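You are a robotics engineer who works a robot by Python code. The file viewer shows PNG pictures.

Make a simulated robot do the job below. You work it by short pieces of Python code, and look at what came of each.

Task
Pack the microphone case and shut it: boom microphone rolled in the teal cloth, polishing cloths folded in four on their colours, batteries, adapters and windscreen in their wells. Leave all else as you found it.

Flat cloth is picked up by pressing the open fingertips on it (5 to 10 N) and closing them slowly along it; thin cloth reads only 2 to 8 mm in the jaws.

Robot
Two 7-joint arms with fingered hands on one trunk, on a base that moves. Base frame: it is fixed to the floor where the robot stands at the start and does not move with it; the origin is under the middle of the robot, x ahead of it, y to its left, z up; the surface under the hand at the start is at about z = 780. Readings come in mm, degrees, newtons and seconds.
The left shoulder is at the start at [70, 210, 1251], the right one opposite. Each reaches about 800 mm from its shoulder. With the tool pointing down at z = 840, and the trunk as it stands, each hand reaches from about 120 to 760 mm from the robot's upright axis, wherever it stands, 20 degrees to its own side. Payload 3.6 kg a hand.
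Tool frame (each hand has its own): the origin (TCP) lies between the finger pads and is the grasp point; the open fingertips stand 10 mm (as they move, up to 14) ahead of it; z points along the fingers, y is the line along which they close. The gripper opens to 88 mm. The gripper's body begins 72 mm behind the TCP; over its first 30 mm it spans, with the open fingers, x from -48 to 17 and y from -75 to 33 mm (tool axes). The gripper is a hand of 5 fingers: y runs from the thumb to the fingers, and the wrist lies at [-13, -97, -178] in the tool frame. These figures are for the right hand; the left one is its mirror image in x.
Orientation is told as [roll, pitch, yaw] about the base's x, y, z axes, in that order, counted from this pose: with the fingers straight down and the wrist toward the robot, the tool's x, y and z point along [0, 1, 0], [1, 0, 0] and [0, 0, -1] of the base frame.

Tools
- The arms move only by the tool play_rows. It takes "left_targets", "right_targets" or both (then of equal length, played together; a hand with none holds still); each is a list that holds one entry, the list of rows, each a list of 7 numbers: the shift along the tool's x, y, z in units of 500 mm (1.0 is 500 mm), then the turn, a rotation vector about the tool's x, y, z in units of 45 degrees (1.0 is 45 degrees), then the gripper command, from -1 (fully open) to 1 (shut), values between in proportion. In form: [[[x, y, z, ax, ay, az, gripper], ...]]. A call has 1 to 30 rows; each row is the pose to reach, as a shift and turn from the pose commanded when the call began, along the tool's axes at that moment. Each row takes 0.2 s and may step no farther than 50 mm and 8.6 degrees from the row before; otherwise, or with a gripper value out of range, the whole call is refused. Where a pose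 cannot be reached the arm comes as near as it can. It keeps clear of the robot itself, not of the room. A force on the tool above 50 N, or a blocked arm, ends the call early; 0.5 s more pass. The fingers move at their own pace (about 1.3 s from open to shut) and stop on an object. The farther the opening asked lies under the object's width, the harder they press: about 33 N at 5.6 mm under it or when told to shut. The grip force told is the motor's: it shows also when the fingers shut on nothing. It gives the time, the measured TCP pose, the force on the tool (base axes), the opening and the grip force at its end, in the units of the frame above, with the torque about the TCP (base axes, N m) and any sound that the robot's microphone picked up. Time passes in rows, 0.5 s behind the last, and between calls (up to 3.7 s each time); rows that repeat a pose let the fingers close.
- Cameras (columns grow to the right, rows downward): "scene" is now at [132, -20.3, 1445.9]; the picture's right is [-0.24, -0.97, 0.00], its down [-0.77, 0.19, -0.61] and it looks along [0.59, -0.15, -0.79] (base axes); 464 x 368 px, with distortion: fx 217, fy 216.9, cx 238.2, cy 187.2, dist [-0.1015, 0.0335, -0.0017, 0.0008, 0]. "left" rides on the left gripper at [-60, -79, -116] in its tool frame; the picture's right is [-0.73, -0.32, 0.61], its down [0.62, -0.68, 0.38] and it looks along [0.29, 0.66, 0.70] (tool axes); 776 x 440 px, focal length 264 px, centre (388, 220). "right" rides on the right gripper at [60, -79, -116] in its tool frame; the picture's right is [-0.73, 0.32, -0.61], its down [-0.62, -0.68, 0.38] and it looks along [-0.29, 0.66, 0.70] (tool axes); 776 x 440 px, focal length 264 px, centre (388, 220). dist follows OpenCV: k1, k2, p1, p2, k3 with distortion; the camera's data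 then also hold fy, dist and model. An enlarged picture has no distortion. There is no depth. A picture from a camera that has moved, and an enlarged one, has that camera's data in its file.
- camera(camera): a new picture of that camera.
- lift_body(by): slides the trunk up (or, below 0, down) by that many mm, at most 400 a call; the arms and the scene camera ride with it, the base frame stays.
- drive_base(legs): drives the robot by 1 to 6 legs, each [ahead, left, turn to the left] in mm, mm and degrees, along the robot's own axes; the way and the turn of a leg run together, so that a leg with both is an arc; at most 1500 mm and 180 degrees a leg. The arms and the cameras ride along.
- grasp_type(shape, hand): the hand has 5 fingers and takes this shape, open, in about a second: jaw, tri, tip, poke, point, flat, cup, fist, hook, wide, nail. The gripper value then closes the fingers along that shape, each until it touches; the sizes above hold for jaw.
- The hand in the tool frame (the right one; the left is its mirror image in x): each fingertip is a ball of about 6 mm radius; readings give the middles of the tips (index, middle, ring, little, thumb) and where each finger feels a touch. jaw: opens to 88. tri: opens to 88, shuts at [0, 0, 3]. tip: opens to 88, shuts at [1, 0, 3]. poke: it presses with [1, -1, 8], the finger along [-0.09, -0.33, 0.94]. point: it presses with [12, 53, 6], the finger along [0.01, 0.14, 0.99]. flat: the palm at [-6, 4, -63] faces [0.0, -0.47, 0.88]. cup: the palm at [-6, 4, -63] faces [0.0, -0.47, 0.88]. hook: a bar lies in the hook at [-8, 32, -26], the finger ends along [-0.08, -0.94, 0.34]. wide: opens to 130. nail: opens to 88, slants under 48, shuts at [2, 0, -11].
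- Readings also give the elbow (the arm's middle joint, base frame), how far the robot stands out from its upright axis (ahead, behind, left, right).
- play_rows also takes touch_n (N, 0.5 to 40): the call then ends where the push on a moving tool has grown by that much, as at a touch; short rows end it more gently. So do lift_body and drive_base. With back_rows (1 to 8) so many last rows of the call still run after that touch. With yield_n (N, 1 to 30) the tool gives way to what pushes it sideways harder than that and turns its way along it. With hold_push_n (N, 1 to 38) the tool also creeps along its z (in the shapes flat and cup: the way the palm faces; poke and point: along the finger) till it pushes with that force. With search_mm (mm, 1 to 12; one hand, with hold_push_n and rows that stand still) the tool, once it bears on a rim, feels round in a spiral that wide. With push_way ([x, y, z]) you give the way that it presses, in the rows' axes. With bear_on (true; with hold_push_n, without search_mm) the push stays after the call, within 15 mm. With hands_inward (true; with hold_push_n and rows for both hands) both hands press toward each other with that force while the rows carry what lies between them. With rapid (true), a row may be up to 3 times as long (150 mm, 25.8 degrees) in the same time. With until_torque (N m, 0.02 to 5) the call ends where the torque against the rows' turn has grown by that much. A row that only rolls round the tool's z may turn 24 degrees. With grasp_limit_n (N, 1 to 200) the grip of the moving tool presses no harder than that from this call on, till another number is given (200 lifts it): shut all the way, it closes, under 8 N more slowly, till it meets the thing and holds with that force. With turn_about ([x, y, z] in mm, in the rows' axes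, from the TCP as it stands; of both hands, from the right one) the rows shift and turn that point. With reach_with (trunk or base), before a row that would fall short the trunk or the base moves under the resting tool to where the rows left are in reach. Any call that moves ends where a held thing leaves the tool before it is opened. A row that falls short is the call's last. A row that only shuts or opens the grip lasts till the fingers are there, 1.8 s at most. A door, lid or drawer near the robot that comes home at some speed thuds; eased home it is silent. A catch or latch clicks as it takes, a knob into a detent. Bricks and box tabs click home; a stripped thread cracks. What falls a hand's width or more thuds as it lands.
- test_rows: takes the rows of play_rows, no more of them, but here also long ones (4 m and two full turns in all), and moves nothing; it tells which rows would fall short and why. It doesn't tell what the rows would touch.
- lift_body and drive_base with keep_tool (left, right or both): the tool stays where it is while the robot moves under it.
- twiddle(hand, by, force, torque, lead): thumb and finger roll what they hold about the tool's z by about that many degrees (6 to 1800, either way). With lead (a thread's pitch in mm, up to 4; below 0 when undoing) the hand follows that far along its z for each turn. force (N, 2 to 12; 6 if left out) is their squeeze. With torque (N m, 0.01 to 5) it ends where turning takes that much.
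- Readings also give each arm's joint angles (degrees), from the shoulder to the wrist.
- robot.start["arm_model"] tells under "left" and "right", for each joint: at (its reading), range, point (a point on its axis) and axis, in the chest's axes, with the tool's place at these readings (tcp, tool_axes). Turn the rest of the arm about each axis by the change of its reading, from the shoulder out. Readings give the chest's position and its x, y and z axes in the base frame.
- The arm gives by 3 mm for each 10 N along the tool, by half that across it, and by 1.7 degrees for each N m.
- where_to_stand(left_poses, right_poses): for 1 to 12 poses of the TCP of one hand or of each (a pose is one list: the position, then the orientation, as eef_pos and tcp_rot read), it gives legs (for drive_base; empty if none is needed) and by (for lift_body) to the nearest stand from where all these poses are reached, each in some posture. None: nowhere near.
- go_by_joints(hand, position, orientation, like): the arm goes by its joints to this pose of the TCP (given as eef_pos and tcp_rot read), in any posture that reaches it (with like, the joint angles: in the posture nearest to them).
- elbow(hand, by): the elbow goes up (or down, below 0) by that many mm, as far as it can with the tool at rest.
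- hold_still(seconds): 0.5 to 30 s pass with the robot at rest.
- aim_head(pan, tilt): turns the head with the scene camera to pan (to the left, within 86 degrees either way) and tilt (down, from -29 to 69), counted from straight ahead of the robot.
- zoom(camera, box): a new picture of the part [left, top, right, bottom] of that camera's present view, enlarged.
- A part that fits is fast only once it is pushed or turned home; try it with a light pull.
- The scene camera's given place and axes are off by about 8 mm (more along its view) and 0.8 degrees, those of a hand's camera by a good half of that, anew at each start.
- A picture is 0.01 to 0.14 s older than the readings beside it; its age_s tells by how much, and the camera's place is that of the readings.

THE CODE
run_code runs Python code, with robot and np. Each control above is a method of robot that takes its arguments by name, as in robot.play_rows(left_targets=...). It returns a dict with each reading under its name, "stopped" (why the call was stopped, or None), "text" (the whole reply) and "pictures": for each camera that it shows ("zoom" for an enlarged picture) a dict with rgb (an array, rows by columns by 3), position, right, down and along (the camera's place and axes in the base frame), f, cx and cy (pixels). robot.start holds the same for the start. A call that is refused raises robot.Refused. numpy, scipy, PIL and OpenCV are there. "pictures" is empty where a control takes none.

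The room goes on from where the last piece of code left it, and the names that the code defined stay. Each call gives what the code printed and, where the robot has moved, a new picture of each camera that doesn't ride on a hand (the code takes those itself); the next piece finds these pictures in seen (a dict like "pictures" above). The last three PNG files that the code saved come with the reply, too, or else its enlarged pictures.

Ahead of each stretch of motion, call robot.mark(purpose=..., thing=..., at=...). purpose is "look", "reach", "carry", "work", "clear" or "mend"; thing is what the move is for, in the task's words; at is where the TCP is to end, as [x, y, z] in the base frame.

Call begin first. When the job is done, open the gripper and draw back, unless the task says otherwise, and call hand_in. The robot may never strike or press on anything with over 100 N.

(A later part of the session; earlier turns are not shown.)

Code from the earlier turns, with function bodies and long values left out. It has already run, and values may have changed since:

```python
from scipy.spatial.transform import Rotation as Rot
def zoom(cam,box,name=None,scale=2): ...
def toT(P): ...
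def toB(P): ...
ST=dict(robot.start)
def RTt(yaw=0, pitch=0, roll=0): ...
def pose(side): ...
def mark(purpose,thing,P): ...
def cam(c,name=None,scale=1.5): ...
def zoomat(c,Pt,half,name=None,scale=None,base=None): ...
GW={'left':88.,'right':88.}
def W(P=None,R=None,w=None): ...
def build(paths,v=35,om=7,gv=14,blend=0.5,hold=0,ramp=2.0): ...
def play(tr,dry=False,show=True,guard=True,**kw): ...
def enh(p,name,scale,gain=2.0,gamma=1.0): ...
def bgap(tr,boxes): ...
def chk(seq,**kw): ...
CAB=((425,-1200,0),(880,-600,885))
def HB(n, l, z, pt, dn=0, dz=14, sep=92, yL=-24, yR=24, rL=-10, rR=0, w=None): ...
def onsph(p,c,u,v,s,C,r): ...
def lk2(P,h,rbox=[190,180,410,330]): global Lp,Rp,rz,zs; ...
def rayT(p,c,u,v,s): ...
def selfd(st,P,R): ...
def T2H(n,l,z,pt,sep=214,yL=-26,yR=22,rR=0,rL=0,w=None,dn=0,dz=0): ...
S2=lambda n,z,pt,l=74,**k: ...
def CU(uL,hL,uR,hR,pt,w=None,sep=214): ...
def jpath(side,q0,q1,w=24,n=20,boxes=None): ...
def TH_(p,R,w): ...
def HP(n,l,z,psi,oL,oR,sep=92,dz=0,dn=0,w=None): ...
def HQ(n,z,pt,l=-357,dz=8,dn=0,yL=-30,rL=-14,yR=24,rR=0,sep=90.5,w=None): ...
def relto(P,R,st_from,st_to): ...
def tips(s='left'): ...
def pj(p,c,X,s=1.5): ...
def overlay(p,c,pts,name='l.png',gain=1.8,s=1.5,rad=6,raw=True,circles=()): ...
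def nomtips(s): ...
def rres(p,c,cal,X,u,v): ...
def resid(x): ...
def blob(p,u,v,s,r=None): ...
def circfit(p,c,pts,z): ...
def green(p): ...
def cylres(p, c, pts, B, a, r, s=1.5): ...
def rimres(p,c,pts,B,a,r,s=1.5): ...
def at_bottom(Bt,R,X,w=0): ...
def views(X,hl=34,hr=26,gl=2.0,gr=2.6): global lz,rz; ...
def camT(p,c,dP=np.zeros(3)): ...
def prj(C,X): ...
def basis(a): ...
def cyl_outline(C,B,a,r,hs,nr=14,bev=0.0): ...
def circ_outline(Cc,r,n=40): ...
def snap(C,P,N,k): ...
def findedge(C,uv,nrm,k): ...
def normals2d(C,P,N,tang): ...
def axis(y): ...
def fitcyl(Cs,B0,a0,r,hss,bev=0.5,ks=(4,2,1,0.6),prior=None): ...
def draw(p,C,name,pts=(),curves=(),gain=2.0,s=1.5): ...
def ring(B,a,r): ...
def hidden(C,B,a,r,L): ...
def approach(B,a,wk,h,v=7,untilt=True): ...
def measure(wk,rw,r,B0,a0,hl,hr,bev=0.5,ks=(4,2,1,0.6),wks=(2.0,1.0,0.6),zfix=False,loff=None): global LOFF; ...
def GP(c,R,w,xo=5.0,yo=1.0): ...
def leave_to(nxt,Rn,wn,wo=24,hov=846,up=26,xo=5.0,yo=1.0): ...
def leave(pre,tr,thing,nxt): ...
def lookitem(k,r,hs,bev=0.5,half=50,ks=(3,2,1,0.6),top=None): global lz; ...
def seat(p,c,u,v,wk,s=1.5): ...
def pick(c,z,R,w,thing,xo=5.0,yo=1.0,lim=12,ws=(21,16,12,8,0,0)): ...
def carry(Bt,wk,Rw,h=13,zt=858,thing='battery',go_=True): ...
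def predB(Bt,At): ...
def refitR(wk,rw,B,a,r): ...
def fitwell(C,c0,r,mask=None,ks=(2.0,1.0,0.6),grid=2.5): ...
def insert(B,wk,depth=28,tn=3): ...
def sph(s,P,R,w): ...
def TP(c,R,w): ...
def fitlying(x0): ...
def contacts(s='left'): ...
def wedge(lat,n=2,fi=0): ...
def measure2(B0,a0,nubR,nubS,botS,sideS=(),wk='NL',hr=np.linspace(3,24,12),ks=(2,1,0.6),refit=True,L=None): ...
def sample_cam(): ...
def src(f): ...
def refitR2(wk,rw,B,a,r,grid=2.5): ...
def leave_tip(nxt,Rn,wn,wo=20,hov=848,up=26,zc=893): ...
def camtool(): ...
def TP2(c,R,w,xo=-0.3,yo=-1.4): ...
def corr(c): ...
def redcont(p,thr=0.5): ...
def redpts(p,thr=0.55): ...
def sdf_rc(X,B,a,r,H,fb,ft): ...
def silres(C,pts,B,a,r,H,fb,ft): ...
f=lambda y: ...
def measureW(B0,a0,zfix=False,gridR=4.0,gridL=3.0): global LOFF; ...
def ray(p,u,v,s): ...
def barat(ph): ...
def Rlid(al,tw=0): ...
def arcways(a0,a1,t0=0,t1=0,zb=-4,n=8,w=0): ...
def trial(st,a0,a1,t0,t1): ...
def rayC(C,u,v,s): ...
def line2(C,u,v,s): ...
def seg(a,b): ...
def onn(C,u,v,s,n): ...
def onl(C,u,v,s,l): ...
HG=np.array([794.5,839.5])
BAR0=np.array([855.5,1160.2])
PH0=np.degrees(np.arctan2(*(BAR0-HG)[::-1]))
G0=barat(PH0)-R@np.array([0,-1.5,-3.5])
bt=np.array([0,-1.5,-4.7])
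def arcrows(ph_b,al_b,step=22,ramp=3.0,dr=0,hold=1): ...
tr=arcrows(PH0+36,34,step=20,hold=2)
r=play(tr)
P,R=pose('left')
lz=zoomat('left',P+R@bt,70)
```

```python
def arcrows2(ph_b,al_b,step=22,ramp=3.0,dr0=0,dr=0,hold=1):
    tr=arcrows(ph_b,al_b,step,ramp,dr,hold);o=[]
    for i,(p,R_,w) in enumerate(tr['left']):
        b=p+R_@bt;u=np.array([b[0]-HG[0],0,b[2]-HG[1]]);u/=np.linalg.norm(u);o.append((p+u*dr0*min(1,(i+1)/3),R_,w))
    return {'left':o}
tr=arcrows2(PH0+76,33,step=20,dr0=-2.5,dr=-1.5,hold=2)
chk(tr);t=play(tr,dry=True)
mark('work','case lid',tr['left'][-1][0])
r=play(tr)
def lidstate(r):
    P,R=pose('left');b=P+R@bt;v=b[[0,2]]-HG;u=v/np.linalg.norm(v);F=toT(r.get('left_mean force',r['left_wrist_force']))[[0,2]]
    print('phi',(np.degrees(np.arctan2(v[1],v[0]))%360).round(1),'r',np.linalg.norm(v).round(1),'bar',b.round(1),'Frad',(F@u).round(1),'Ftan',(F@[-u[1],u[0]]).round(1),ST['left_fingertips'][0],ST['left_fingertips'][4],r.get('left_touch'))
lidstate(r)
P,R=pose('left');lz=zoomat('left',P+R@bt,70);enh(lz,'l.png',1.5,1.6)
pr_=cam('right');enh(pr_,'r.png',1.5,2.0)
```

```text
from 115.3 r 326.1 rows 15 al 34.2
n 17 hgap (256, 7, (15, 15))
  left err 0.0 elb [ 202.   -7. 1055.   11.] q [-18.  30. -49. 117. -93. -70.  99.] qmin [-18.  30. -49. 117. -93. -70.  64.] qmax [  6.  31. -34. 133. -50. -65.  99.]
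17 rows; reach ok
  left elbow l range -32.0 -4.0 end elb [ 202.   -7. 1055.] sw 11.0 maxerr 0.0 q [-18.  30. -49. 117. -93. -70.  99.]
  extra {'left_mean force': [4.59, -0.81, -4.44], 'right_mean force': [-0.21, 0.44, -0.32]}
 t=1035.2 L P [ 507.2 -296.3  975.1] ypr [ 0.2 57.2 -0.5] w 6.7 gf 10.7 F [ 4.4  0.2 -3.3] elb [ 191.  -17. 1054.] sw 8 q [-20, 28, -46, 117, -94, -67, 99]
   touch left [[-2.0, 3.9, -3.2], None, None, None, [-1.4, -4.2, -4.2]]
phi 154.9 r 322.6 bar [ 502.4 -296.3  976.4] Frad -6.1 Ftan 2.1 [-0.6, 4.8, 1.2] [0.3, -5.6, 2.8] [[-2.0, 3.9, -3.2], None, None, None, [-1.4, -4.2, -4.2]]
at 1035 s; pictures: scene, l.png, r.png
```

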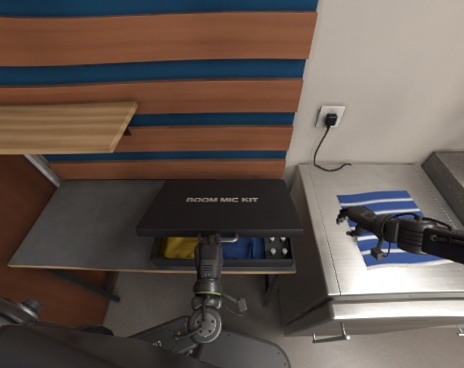

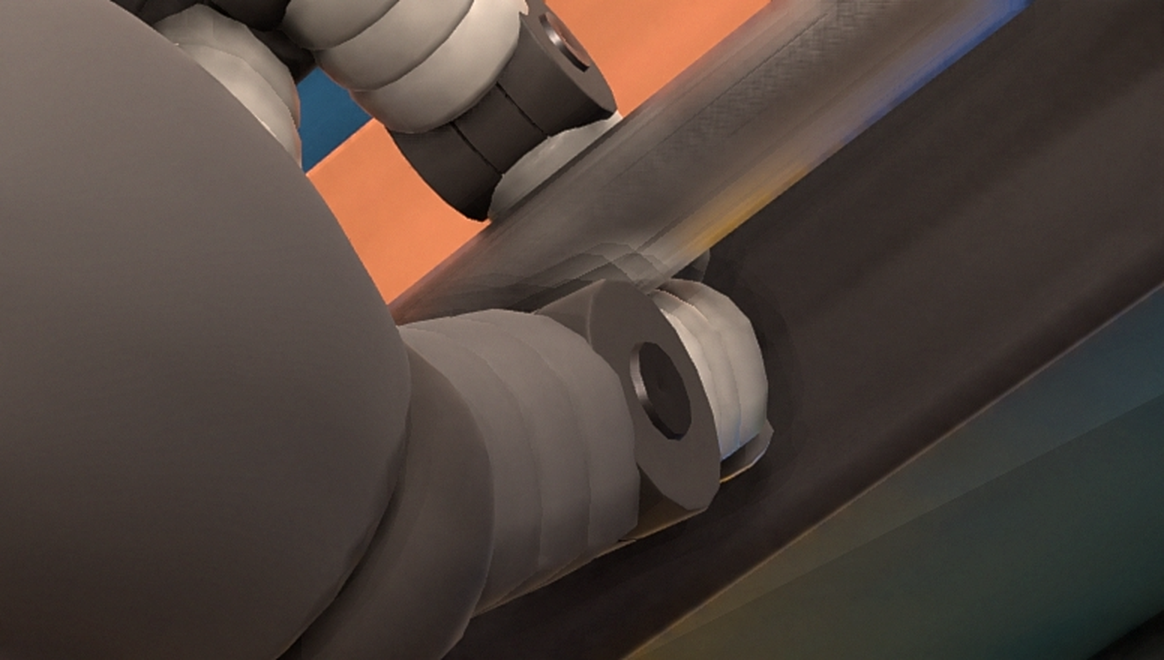

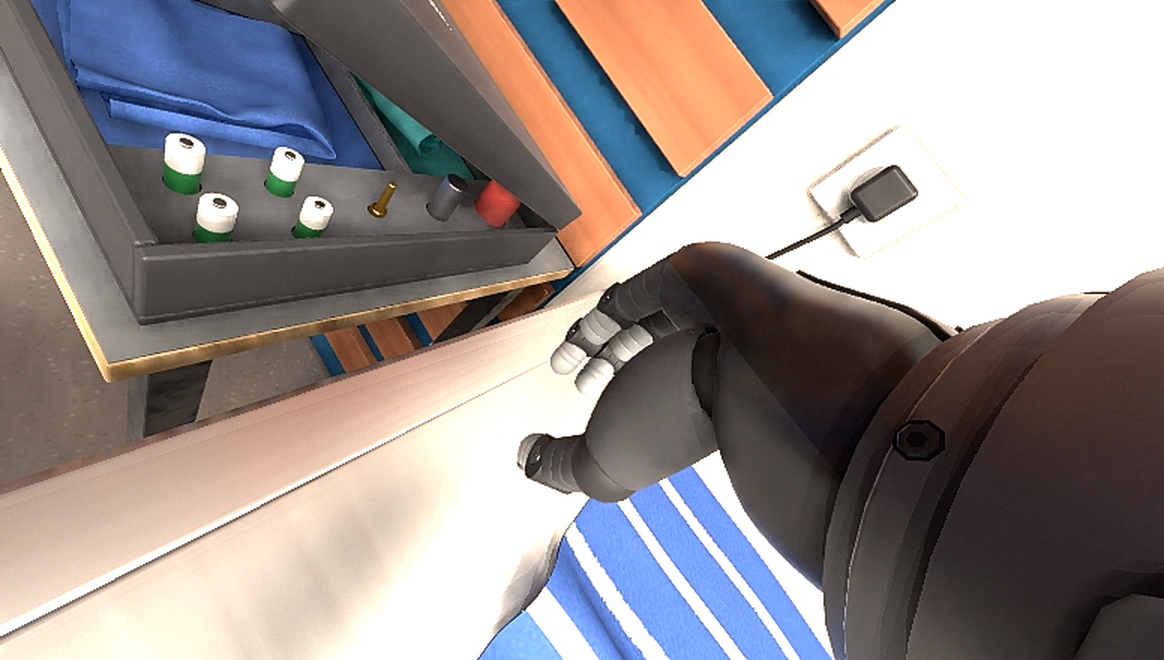

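```python
tr=arcrows2(173.0,33,step=18,hold=1)
chk(tr);t=play(tr,dry=True)
mark('work','case lid',barat(177.3))
r=play(tr);lidstate(r)
rz=zoom('right',[0,0,400,227]);enh(rz,'r.png',1.5,2.0)
```

```text
from 154.9 r 322.6 rows 9 al 32.8
n 10 hgap (271, 0, (15, 15))
  left err 0.0 elb [ 189.  -38. 1042.   -1.] q [ -18.   23.  -51.   94. -103.  -73.  117.] qmin [ -20.   23.  -51.   94. -103.  -73.  100.] qmax [-18.  28. -46. 116. -94. -67. 117.]
10 rows; reach ok
  left elbow l range -38.0 -13.0 end elb [ 189.  -38. 1042.] sw -1.0 maxerr 0.0 q [ -18.   23.  -51.   94. -103.  -73.  117.]
 t=1037.5 L P [ 479.5 -295.8  877.7] ypr [ 0.1 57.2 -0.3] w 7.0 gf 10.2 F [ 5.8  1.1 -3. ] elb [ 165.  -53. 1042.] sw -7 q [-22, 20, -45, 94, -108, -68, 119]
   touch left [[-2.2, 3.9, -2.8], None, None, None, [-1.1, -3.4, -5.4]]
phi 173.0 r 322.2 bar [ 474.8 -295.7  879. ] Frad -6.2 Ftan 2.3 [-1.8, 3.9, 1.4] [-0.7, -4.4, 1.2] [[-2.2, 3.9, -2.8], None, None, None, [-1.1, -3.4, -5.4]]
at 1038 s; pictures: scene, r.png
```

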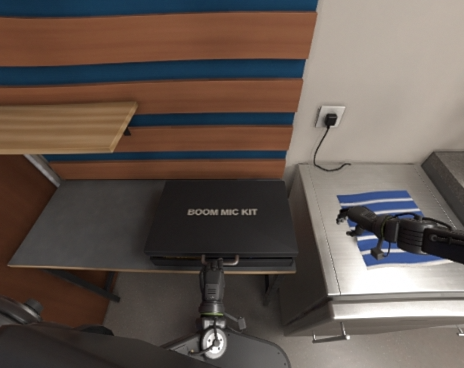

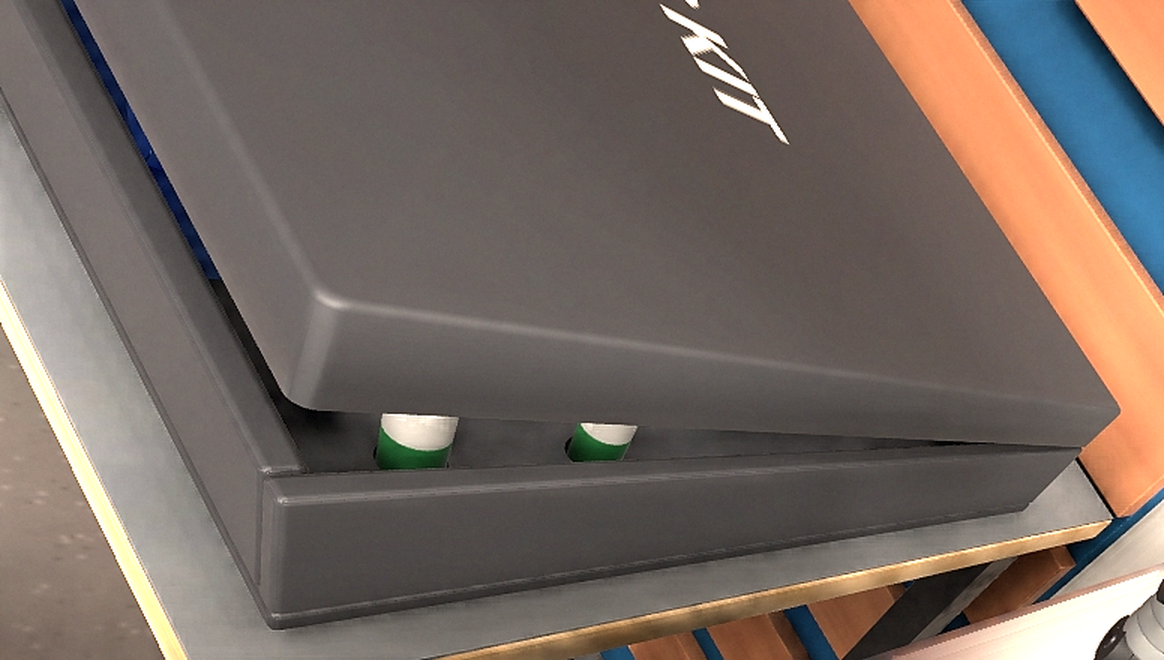

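```python
tr=arcrows2(179.0,33,step=3.2,ramp=1.0,hold=0)
r=play(tr,touch_n=6);lidstate(r);print(r['text'][:600])
rz=zoom('right',[0,0,400,227]);enh(rz,'r.png',1.5,2.0)
P,R=pose('left');lz=zoomat('left',P+[15,-30,-10],110);enh(lz,'l.png',1.5,2.0)
```

```text
from 173.0 r 322.2 rows 12 al 32.8
 t=1040.4 L P [ 475.7 -297.8  844.3] ypr [ 0.3 56.9 -0.8] w 7.4 gf 10.5 F [4.  0.5 2.5] elb [ 163.  -78. 1038.] sw -11 q [-21, 16, -43, 85, -113, -68, 126]
   touch left [[-2.1, 5.8, -4.5], None, None, None, None]
phi 178.9 r 323.6 bar [ 470.9 -297.8  845.6] Frad -3.9 Ftan -2.6 [-2.0, 6.2, 2.3] [-1.2, -2.3, 0.0] [[-2.1, 5.8, -4.5], None, None, None, None]
time_s: 1040.4
left_eef_pos: [355.1, -434.6, 844.3]
left_tcp_rot: [-0.8, -56.9, -18.4]
left_wrist_force: [3.9, -0.8, 2.5]
left_torque: [0.01, 0.02, 0.01]
left_gripper_width: 7.4
left_finger_force: 10.5
left_shape: tip
left_fingertips: [[-2.0, 6.2, 2.3], [7.6, -2.9, -49.4], [20.3, -3.8, -54.8], [31.0, -4.9, -58.9], [-1.2, -2.3, 0.0]]
left_touch: [[-2.1, 5.8, -4.5], -, -, -, -]
left_joint angles: [-20.7, 15.9, -43.0, 84.6, -112.7, -68.4, 126.3]
left_elbow: [129.3, -125.8, 1037.6]
right_eef_pos: [319.3, -812.4, 929.2]
right_tcp_rot: [0.1, -10.1, 8.9]
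right_wrist_force: [-0.1, 0.0, 0.4]
right_torq
at 1040 s; pictures: scene, r.png, l.png
```

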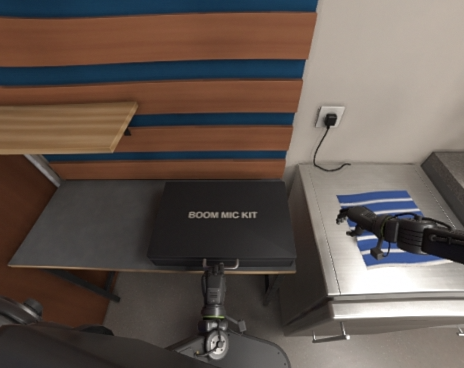

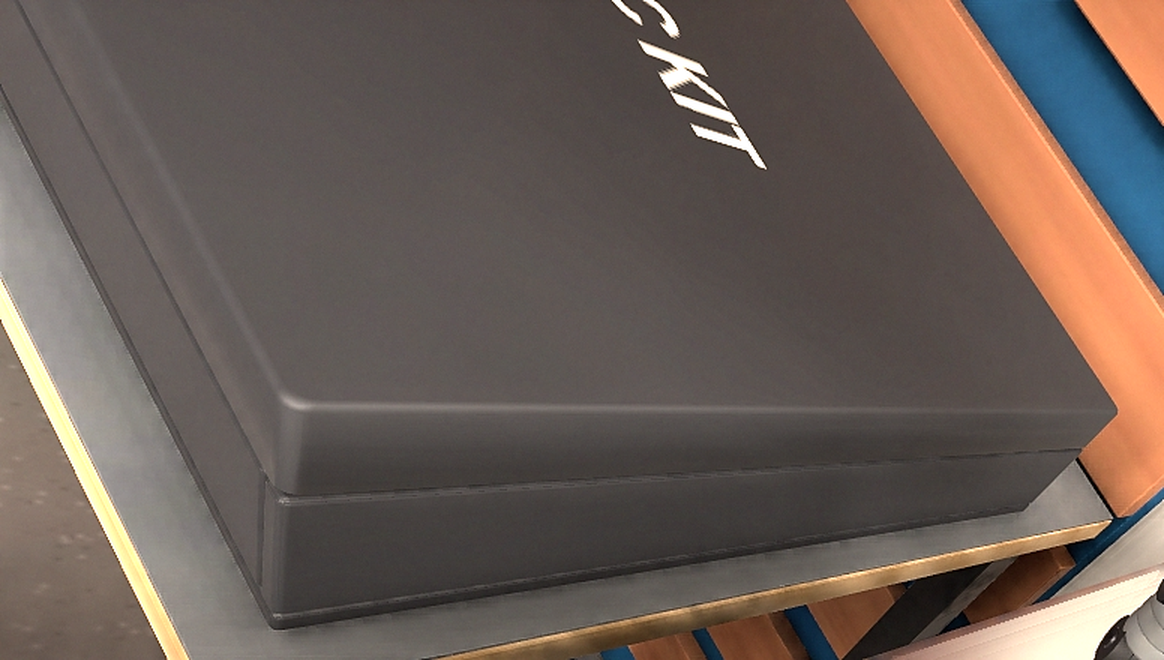

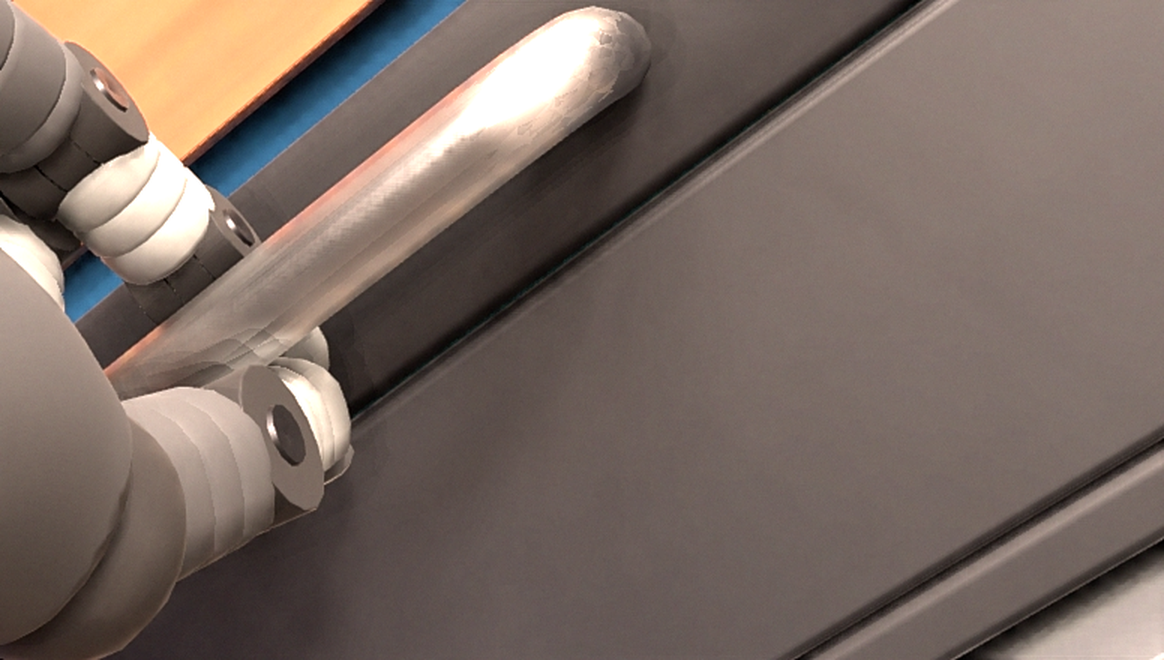

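```python
print([k for k in r if 'sound' in k.lower()], [l for l in r['text'].split('\n') if 'sound' in l.lower() or 'click' in l.lower()])
a_=zoomat('right',np.array([505,-525,840.]),50);enh(a_,'a.png',1.5,2.6)
b_=zoomat('right',np.array([770,-525,840.]),45);enh(b_,'b.png',1.5,2.6)
pl_=cam('left');enh(pl_,'l.png',1.5,2.0)
```

```text
[] []
at 1040 s; pictures: a.png, b.png, l.png
```

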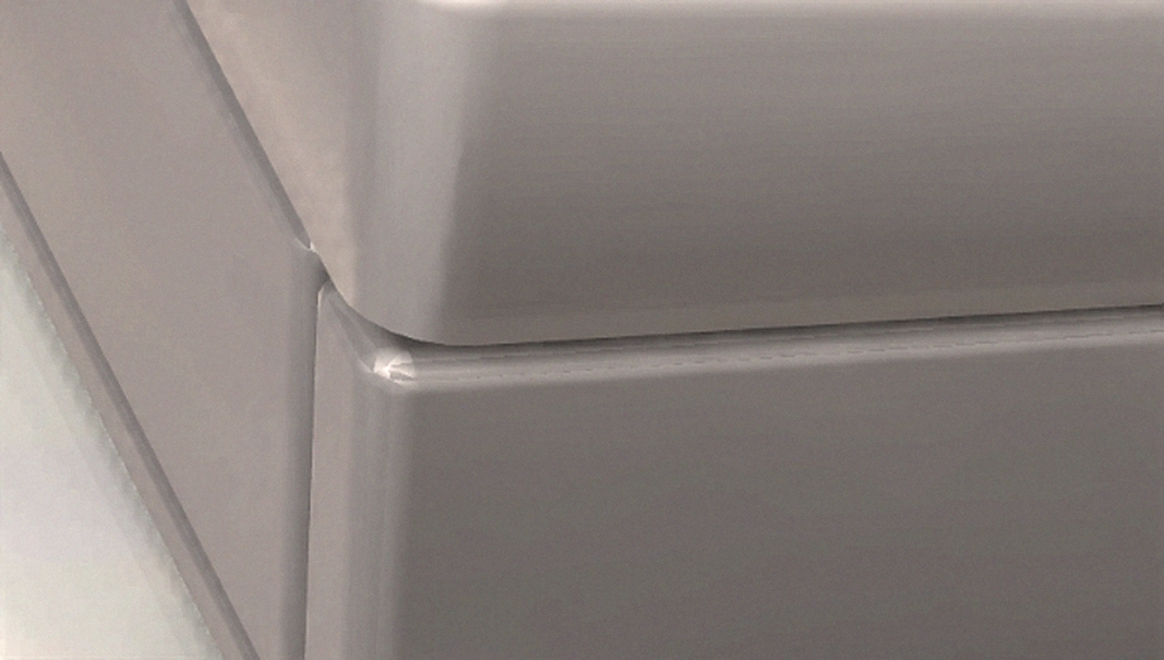

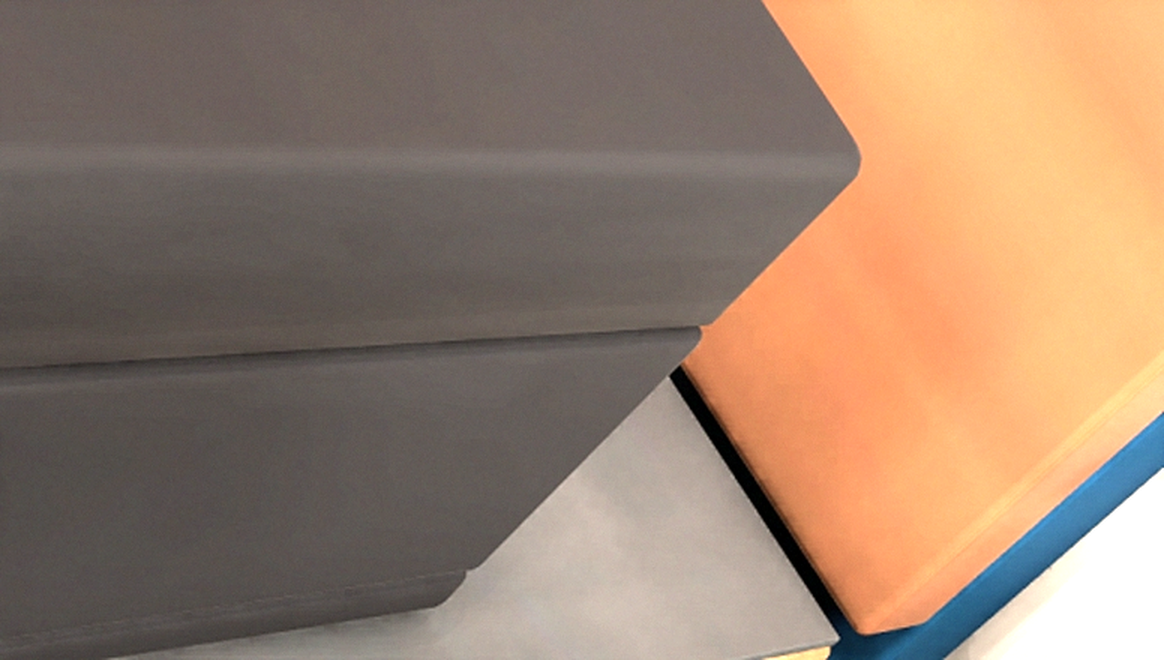

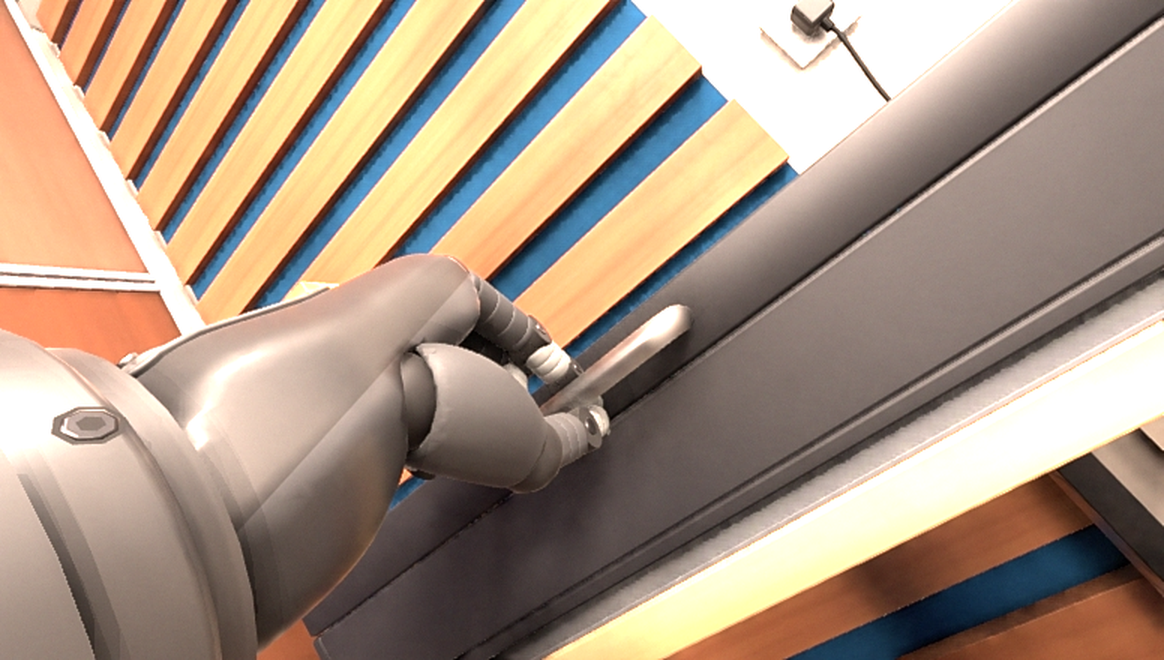

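```python
P,R=pose('left');PR,RR=pose('right')
sh=lambda y,z:P+R@np.array([0,y,z])
pre=[(sh(0.7,0),R,11),(sh(1.5,-1.5),R,17),(sh(2,-4),R,21),(sh(2,-9),R,23),(sh(2,-19),R,24),(sh(2,-32),R,26)]
Re=RTt(-18,35,0);Pe=np.array([440,-215,960.])
keep=dict(ST);kg=dict(GW)
try:
    ST['left_eef_pos']=toB(pre[-1][0]);GW['left']=26
    t2=build({'left':[W(sh(8,-48),R,40),W(Pe,Re,88)],'right':[W(PR+[-10,0,12],RR,40),W(PR+[-85,0,55],RR,88)]},v=24,hold=1,blend=0.6,ramp=2)
finally: ST.clear();ST.update(keep);GW.update(kg)
tr={'left':pre+t2['left'][1:],'right':[(PR,RR,GW['right'])]*(len(pre)-1)+t2['right']}
chk(tr);t=play(tr,dry=True);print([p.round().tolist() for p,_,_ in tr['left']])
CASE=[(np.array([492,-526,780]),np.array([796,-66,872])),(np.array([464,-352,844]),np.array([492,-242,856]))]
print(bgap({'left':tr['left'][6:]},CASE),bgap({'right':tr['right']},[CAB]))
```

```text
n 14 hgap (325, 1, (15, 15))
  left err 0.0 elb [ 164.  106. 1171.   89.] q [-48.  51. -25. 137. -73. -46.  98.] qmin [ -48.   16.  -44.   85. -113.  -69.   98.] qmax [-21.  51. -25. 137. -73. -46. 126.]
  right err 0.0 elb [ 184. -861. 1323.  117.] q [  98.   68. -138.  120.   18.  -13.   62.] qmin [  83.   52. -138.   96.   17.  -13.   62.] qmax [  98.   68. -126.  120.   18.   -6.   67.]
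14 rows; reach ok
  left elbow l range -66.0 106.0 end elb [ 164.  106. 1171.] sw 89.0 maxerr 0.0 q [-48.  51. -25. 137. -73. -46.  98.]
  right elbow l range -861.0 -830.0 end elb [ 184. -861. 1323.] sw 117.0 maxerr 0.0 q [  98.   68. -138.  120.   18.  -13.   62.]
[[476.0, -298.0, 845.0], [475.0, -298.0, 846.0], [473.0, -298.0, 848.0], [469.0, -298.0, 851.0], [461.0, -298.0, 856.0], [450.0, -297.0, 863.0], [442.0, -294.0, 878.0], [440.0, -281.0, 894.0], [440.0, -265.0, 910.0], [440.0, -248.0, 927.0], [440.0, -232.0, 943.0], [440.0, -220.0, 955.0], [440.0, -215.0, 960.0], [440.0, -215.0, 960.0]]
{'left': (27.2, 0.0, 1.0, 4.0)} {'right': (29.7, 0.0, 0.0, 4.0)}
at 1040 s; pictures: scene
```

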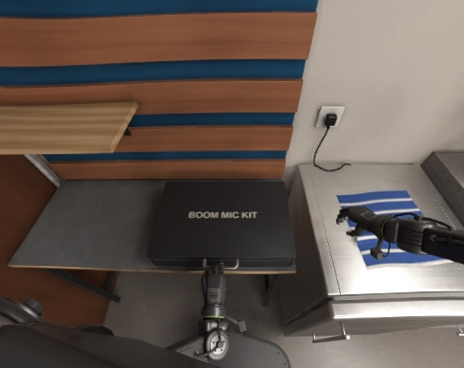

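```python
Pe=np.array([432,-200,930.])
keep=dict(ST);kg=dict(GW)
try:
    ST['left_eef_pos']=toB(pre[-1][0]);GW['left']=26
    t2=build({'left':[W(sh(8,-48),R,40),W(Pe,Re,88)],'right':[W(PR+[-10,0,12],RR,40),W(PR+[-85,0,55],RR,88)]},v=24,hold=1,blend=0.6,ramp=2)
finally: ST.clear();ST.update(keep);GW.update(kg)
tr={'left':pre+t2['left'][1:],'right':[(PR,RR,GW['right'])]*(len(pre)-1)+t2['right']}
chk(tr);t=play(tr,dry=True);print(bgap({'left':tr['left'][6:]},CASE))
assert 'short' not in t['text']
mark('clear','case lid handle',Pe)
r=play(tr,grasp_limit_n=200)
print([l for l in r['text'].split('\n') if 'sound' in l.lower()])
zc=zoom('scene',[130,150,330,300]);enh(zc,'s.png',2.2,2.0)
pr_=cam('right');enh(pr_,'r.png',1.5,2.0)
pl_=cam('left');enh(pl_,'l.png',1.5,2.0)
```

```text
n 14 hgap (325, 1, (15, 15))
  left err 0.0 elb [ 168.  108. 1173.  113.] q [-48.  52. -27. 130. -80. -47. 108.] qmin [ -48.   16.  -44.   85. -113.  -69.  108.] qmax [-21.  52. -27. 130. -80. -47. 126.]
  right err 0.0 elb [ 184. -861. 1323.  117.] q [  98.   68. -138.  120.   18.  -13.   62.] qmin [  83.   52. -138.   96.   17.  -13.   62.] qmax [  98.   68. -126.  120.   18.   -6.   67.]
14 rows; reach ok
  left elbow l range -66.0 108.0 end elb [ 168.  108. 1173.] sw 113.0 maxerr 0.0 q [-48.  52. -27. 130. -80. -47. 108.]
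  right elbow l range -861.0 -830.0 end elb [ 184. -861. 1323.] sw 117.0 maxerr 0.0 q [  98.   68. -138.  120.   18.  -13.   62.]
{'left': (27.2, 0.0, 1.0, 4.0)}
 t=1045.6 L P [ 432.6 -199.4  927.3] ypr [-17.6  35.   -0.1] w 77.0 gf 0.0 F [0.4 0.6 1.2] elb [ 169.   97. 1171.] sw 113 q [-47, 52, -29, 129, -81, -48, 109]
 t=1045.6 R P [ 478.2 -667.6  985.3] ypr [27.6 10.1  0.1] w 82.0 gf 0.0 F [-0.1 -0.1  0.9] elb [ 177. -869. 1320.] sw 117 q [97, 68, -137, 119, 19, -13, 60]
[]
at 1048 s; pictures: scene, s.png, r.png, l.png
```

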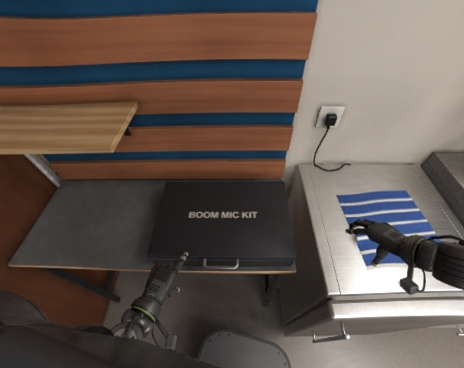

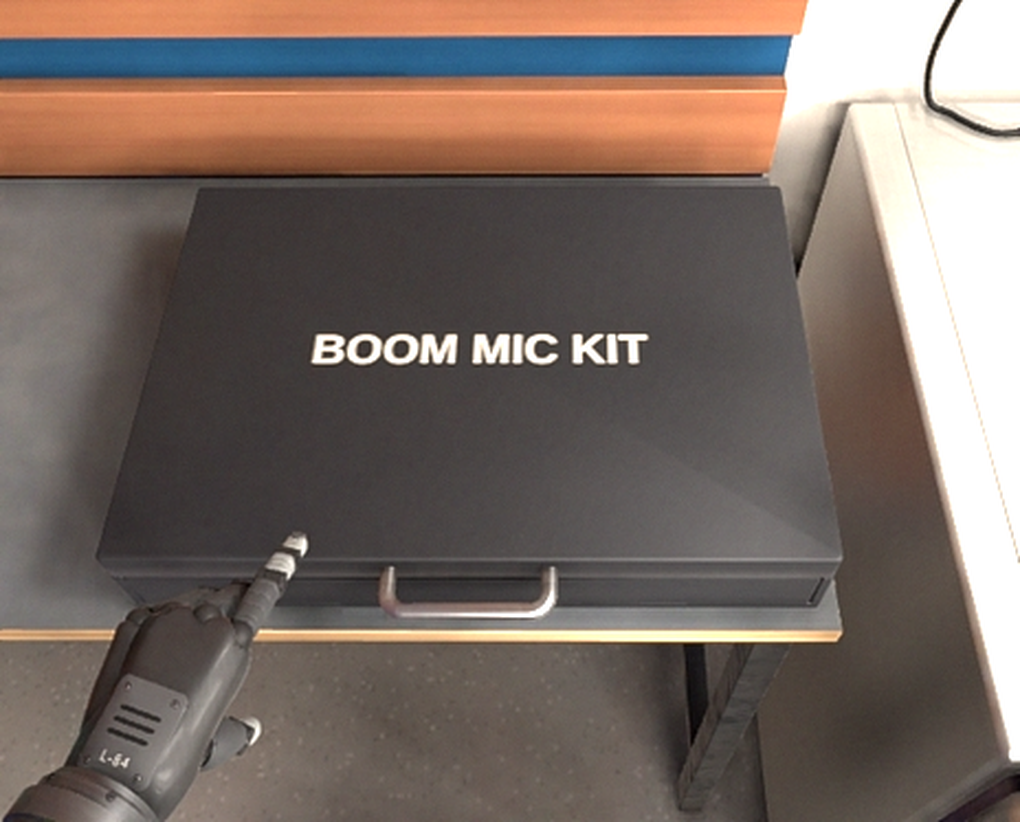

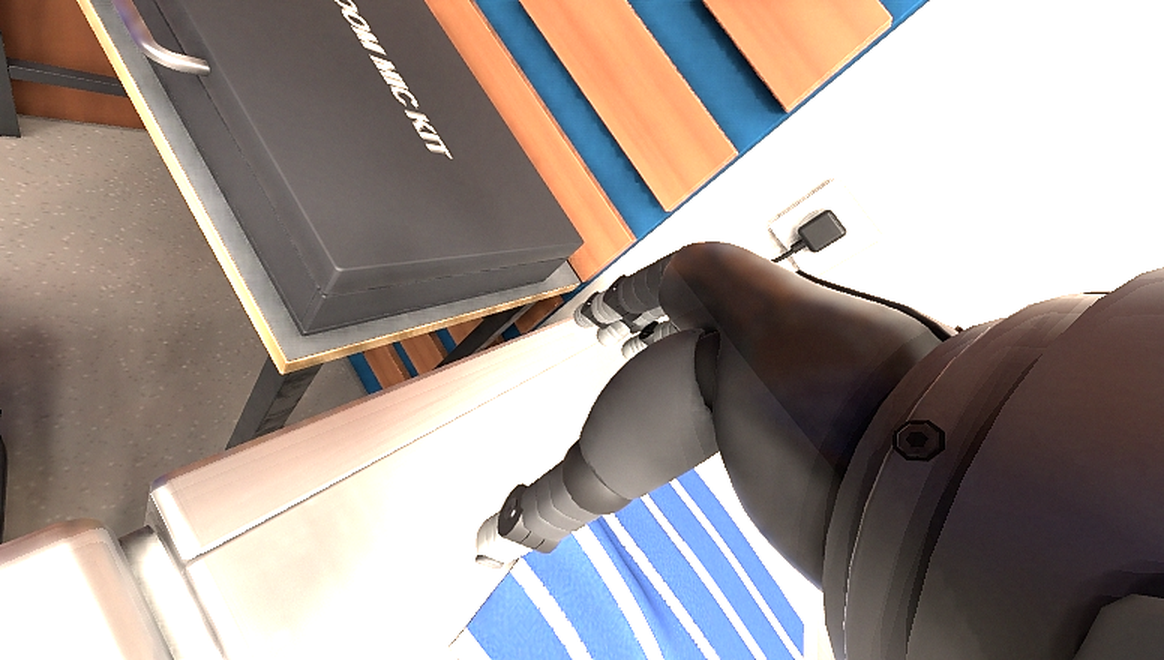

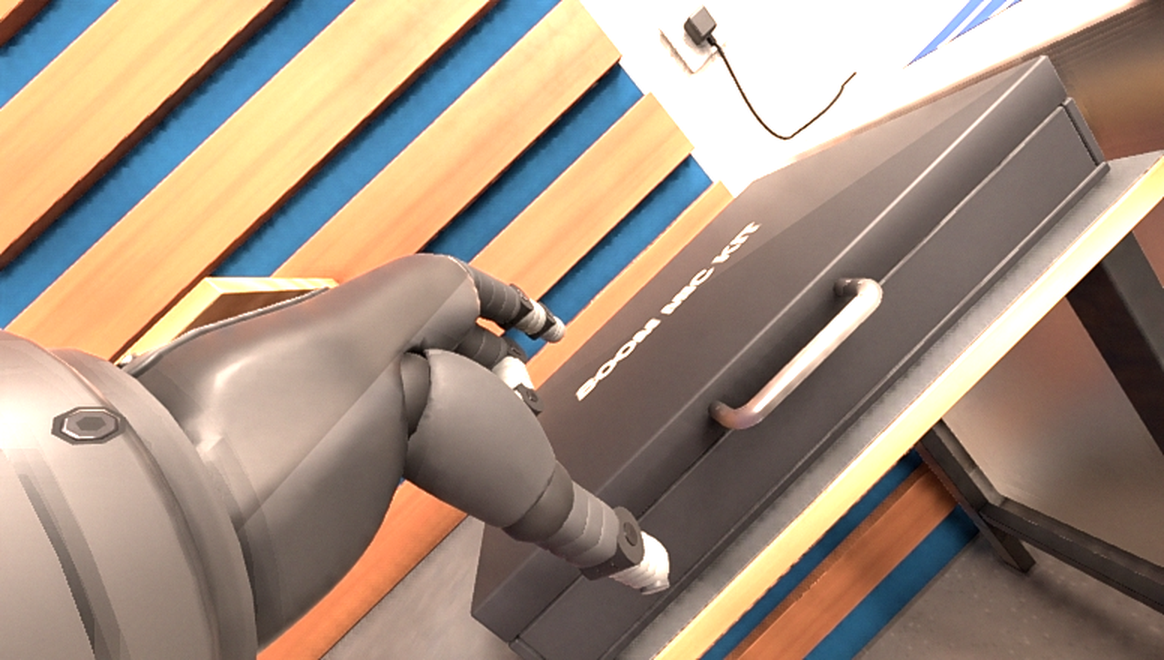

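Request:
hand_in()

```text
Handed in.
```

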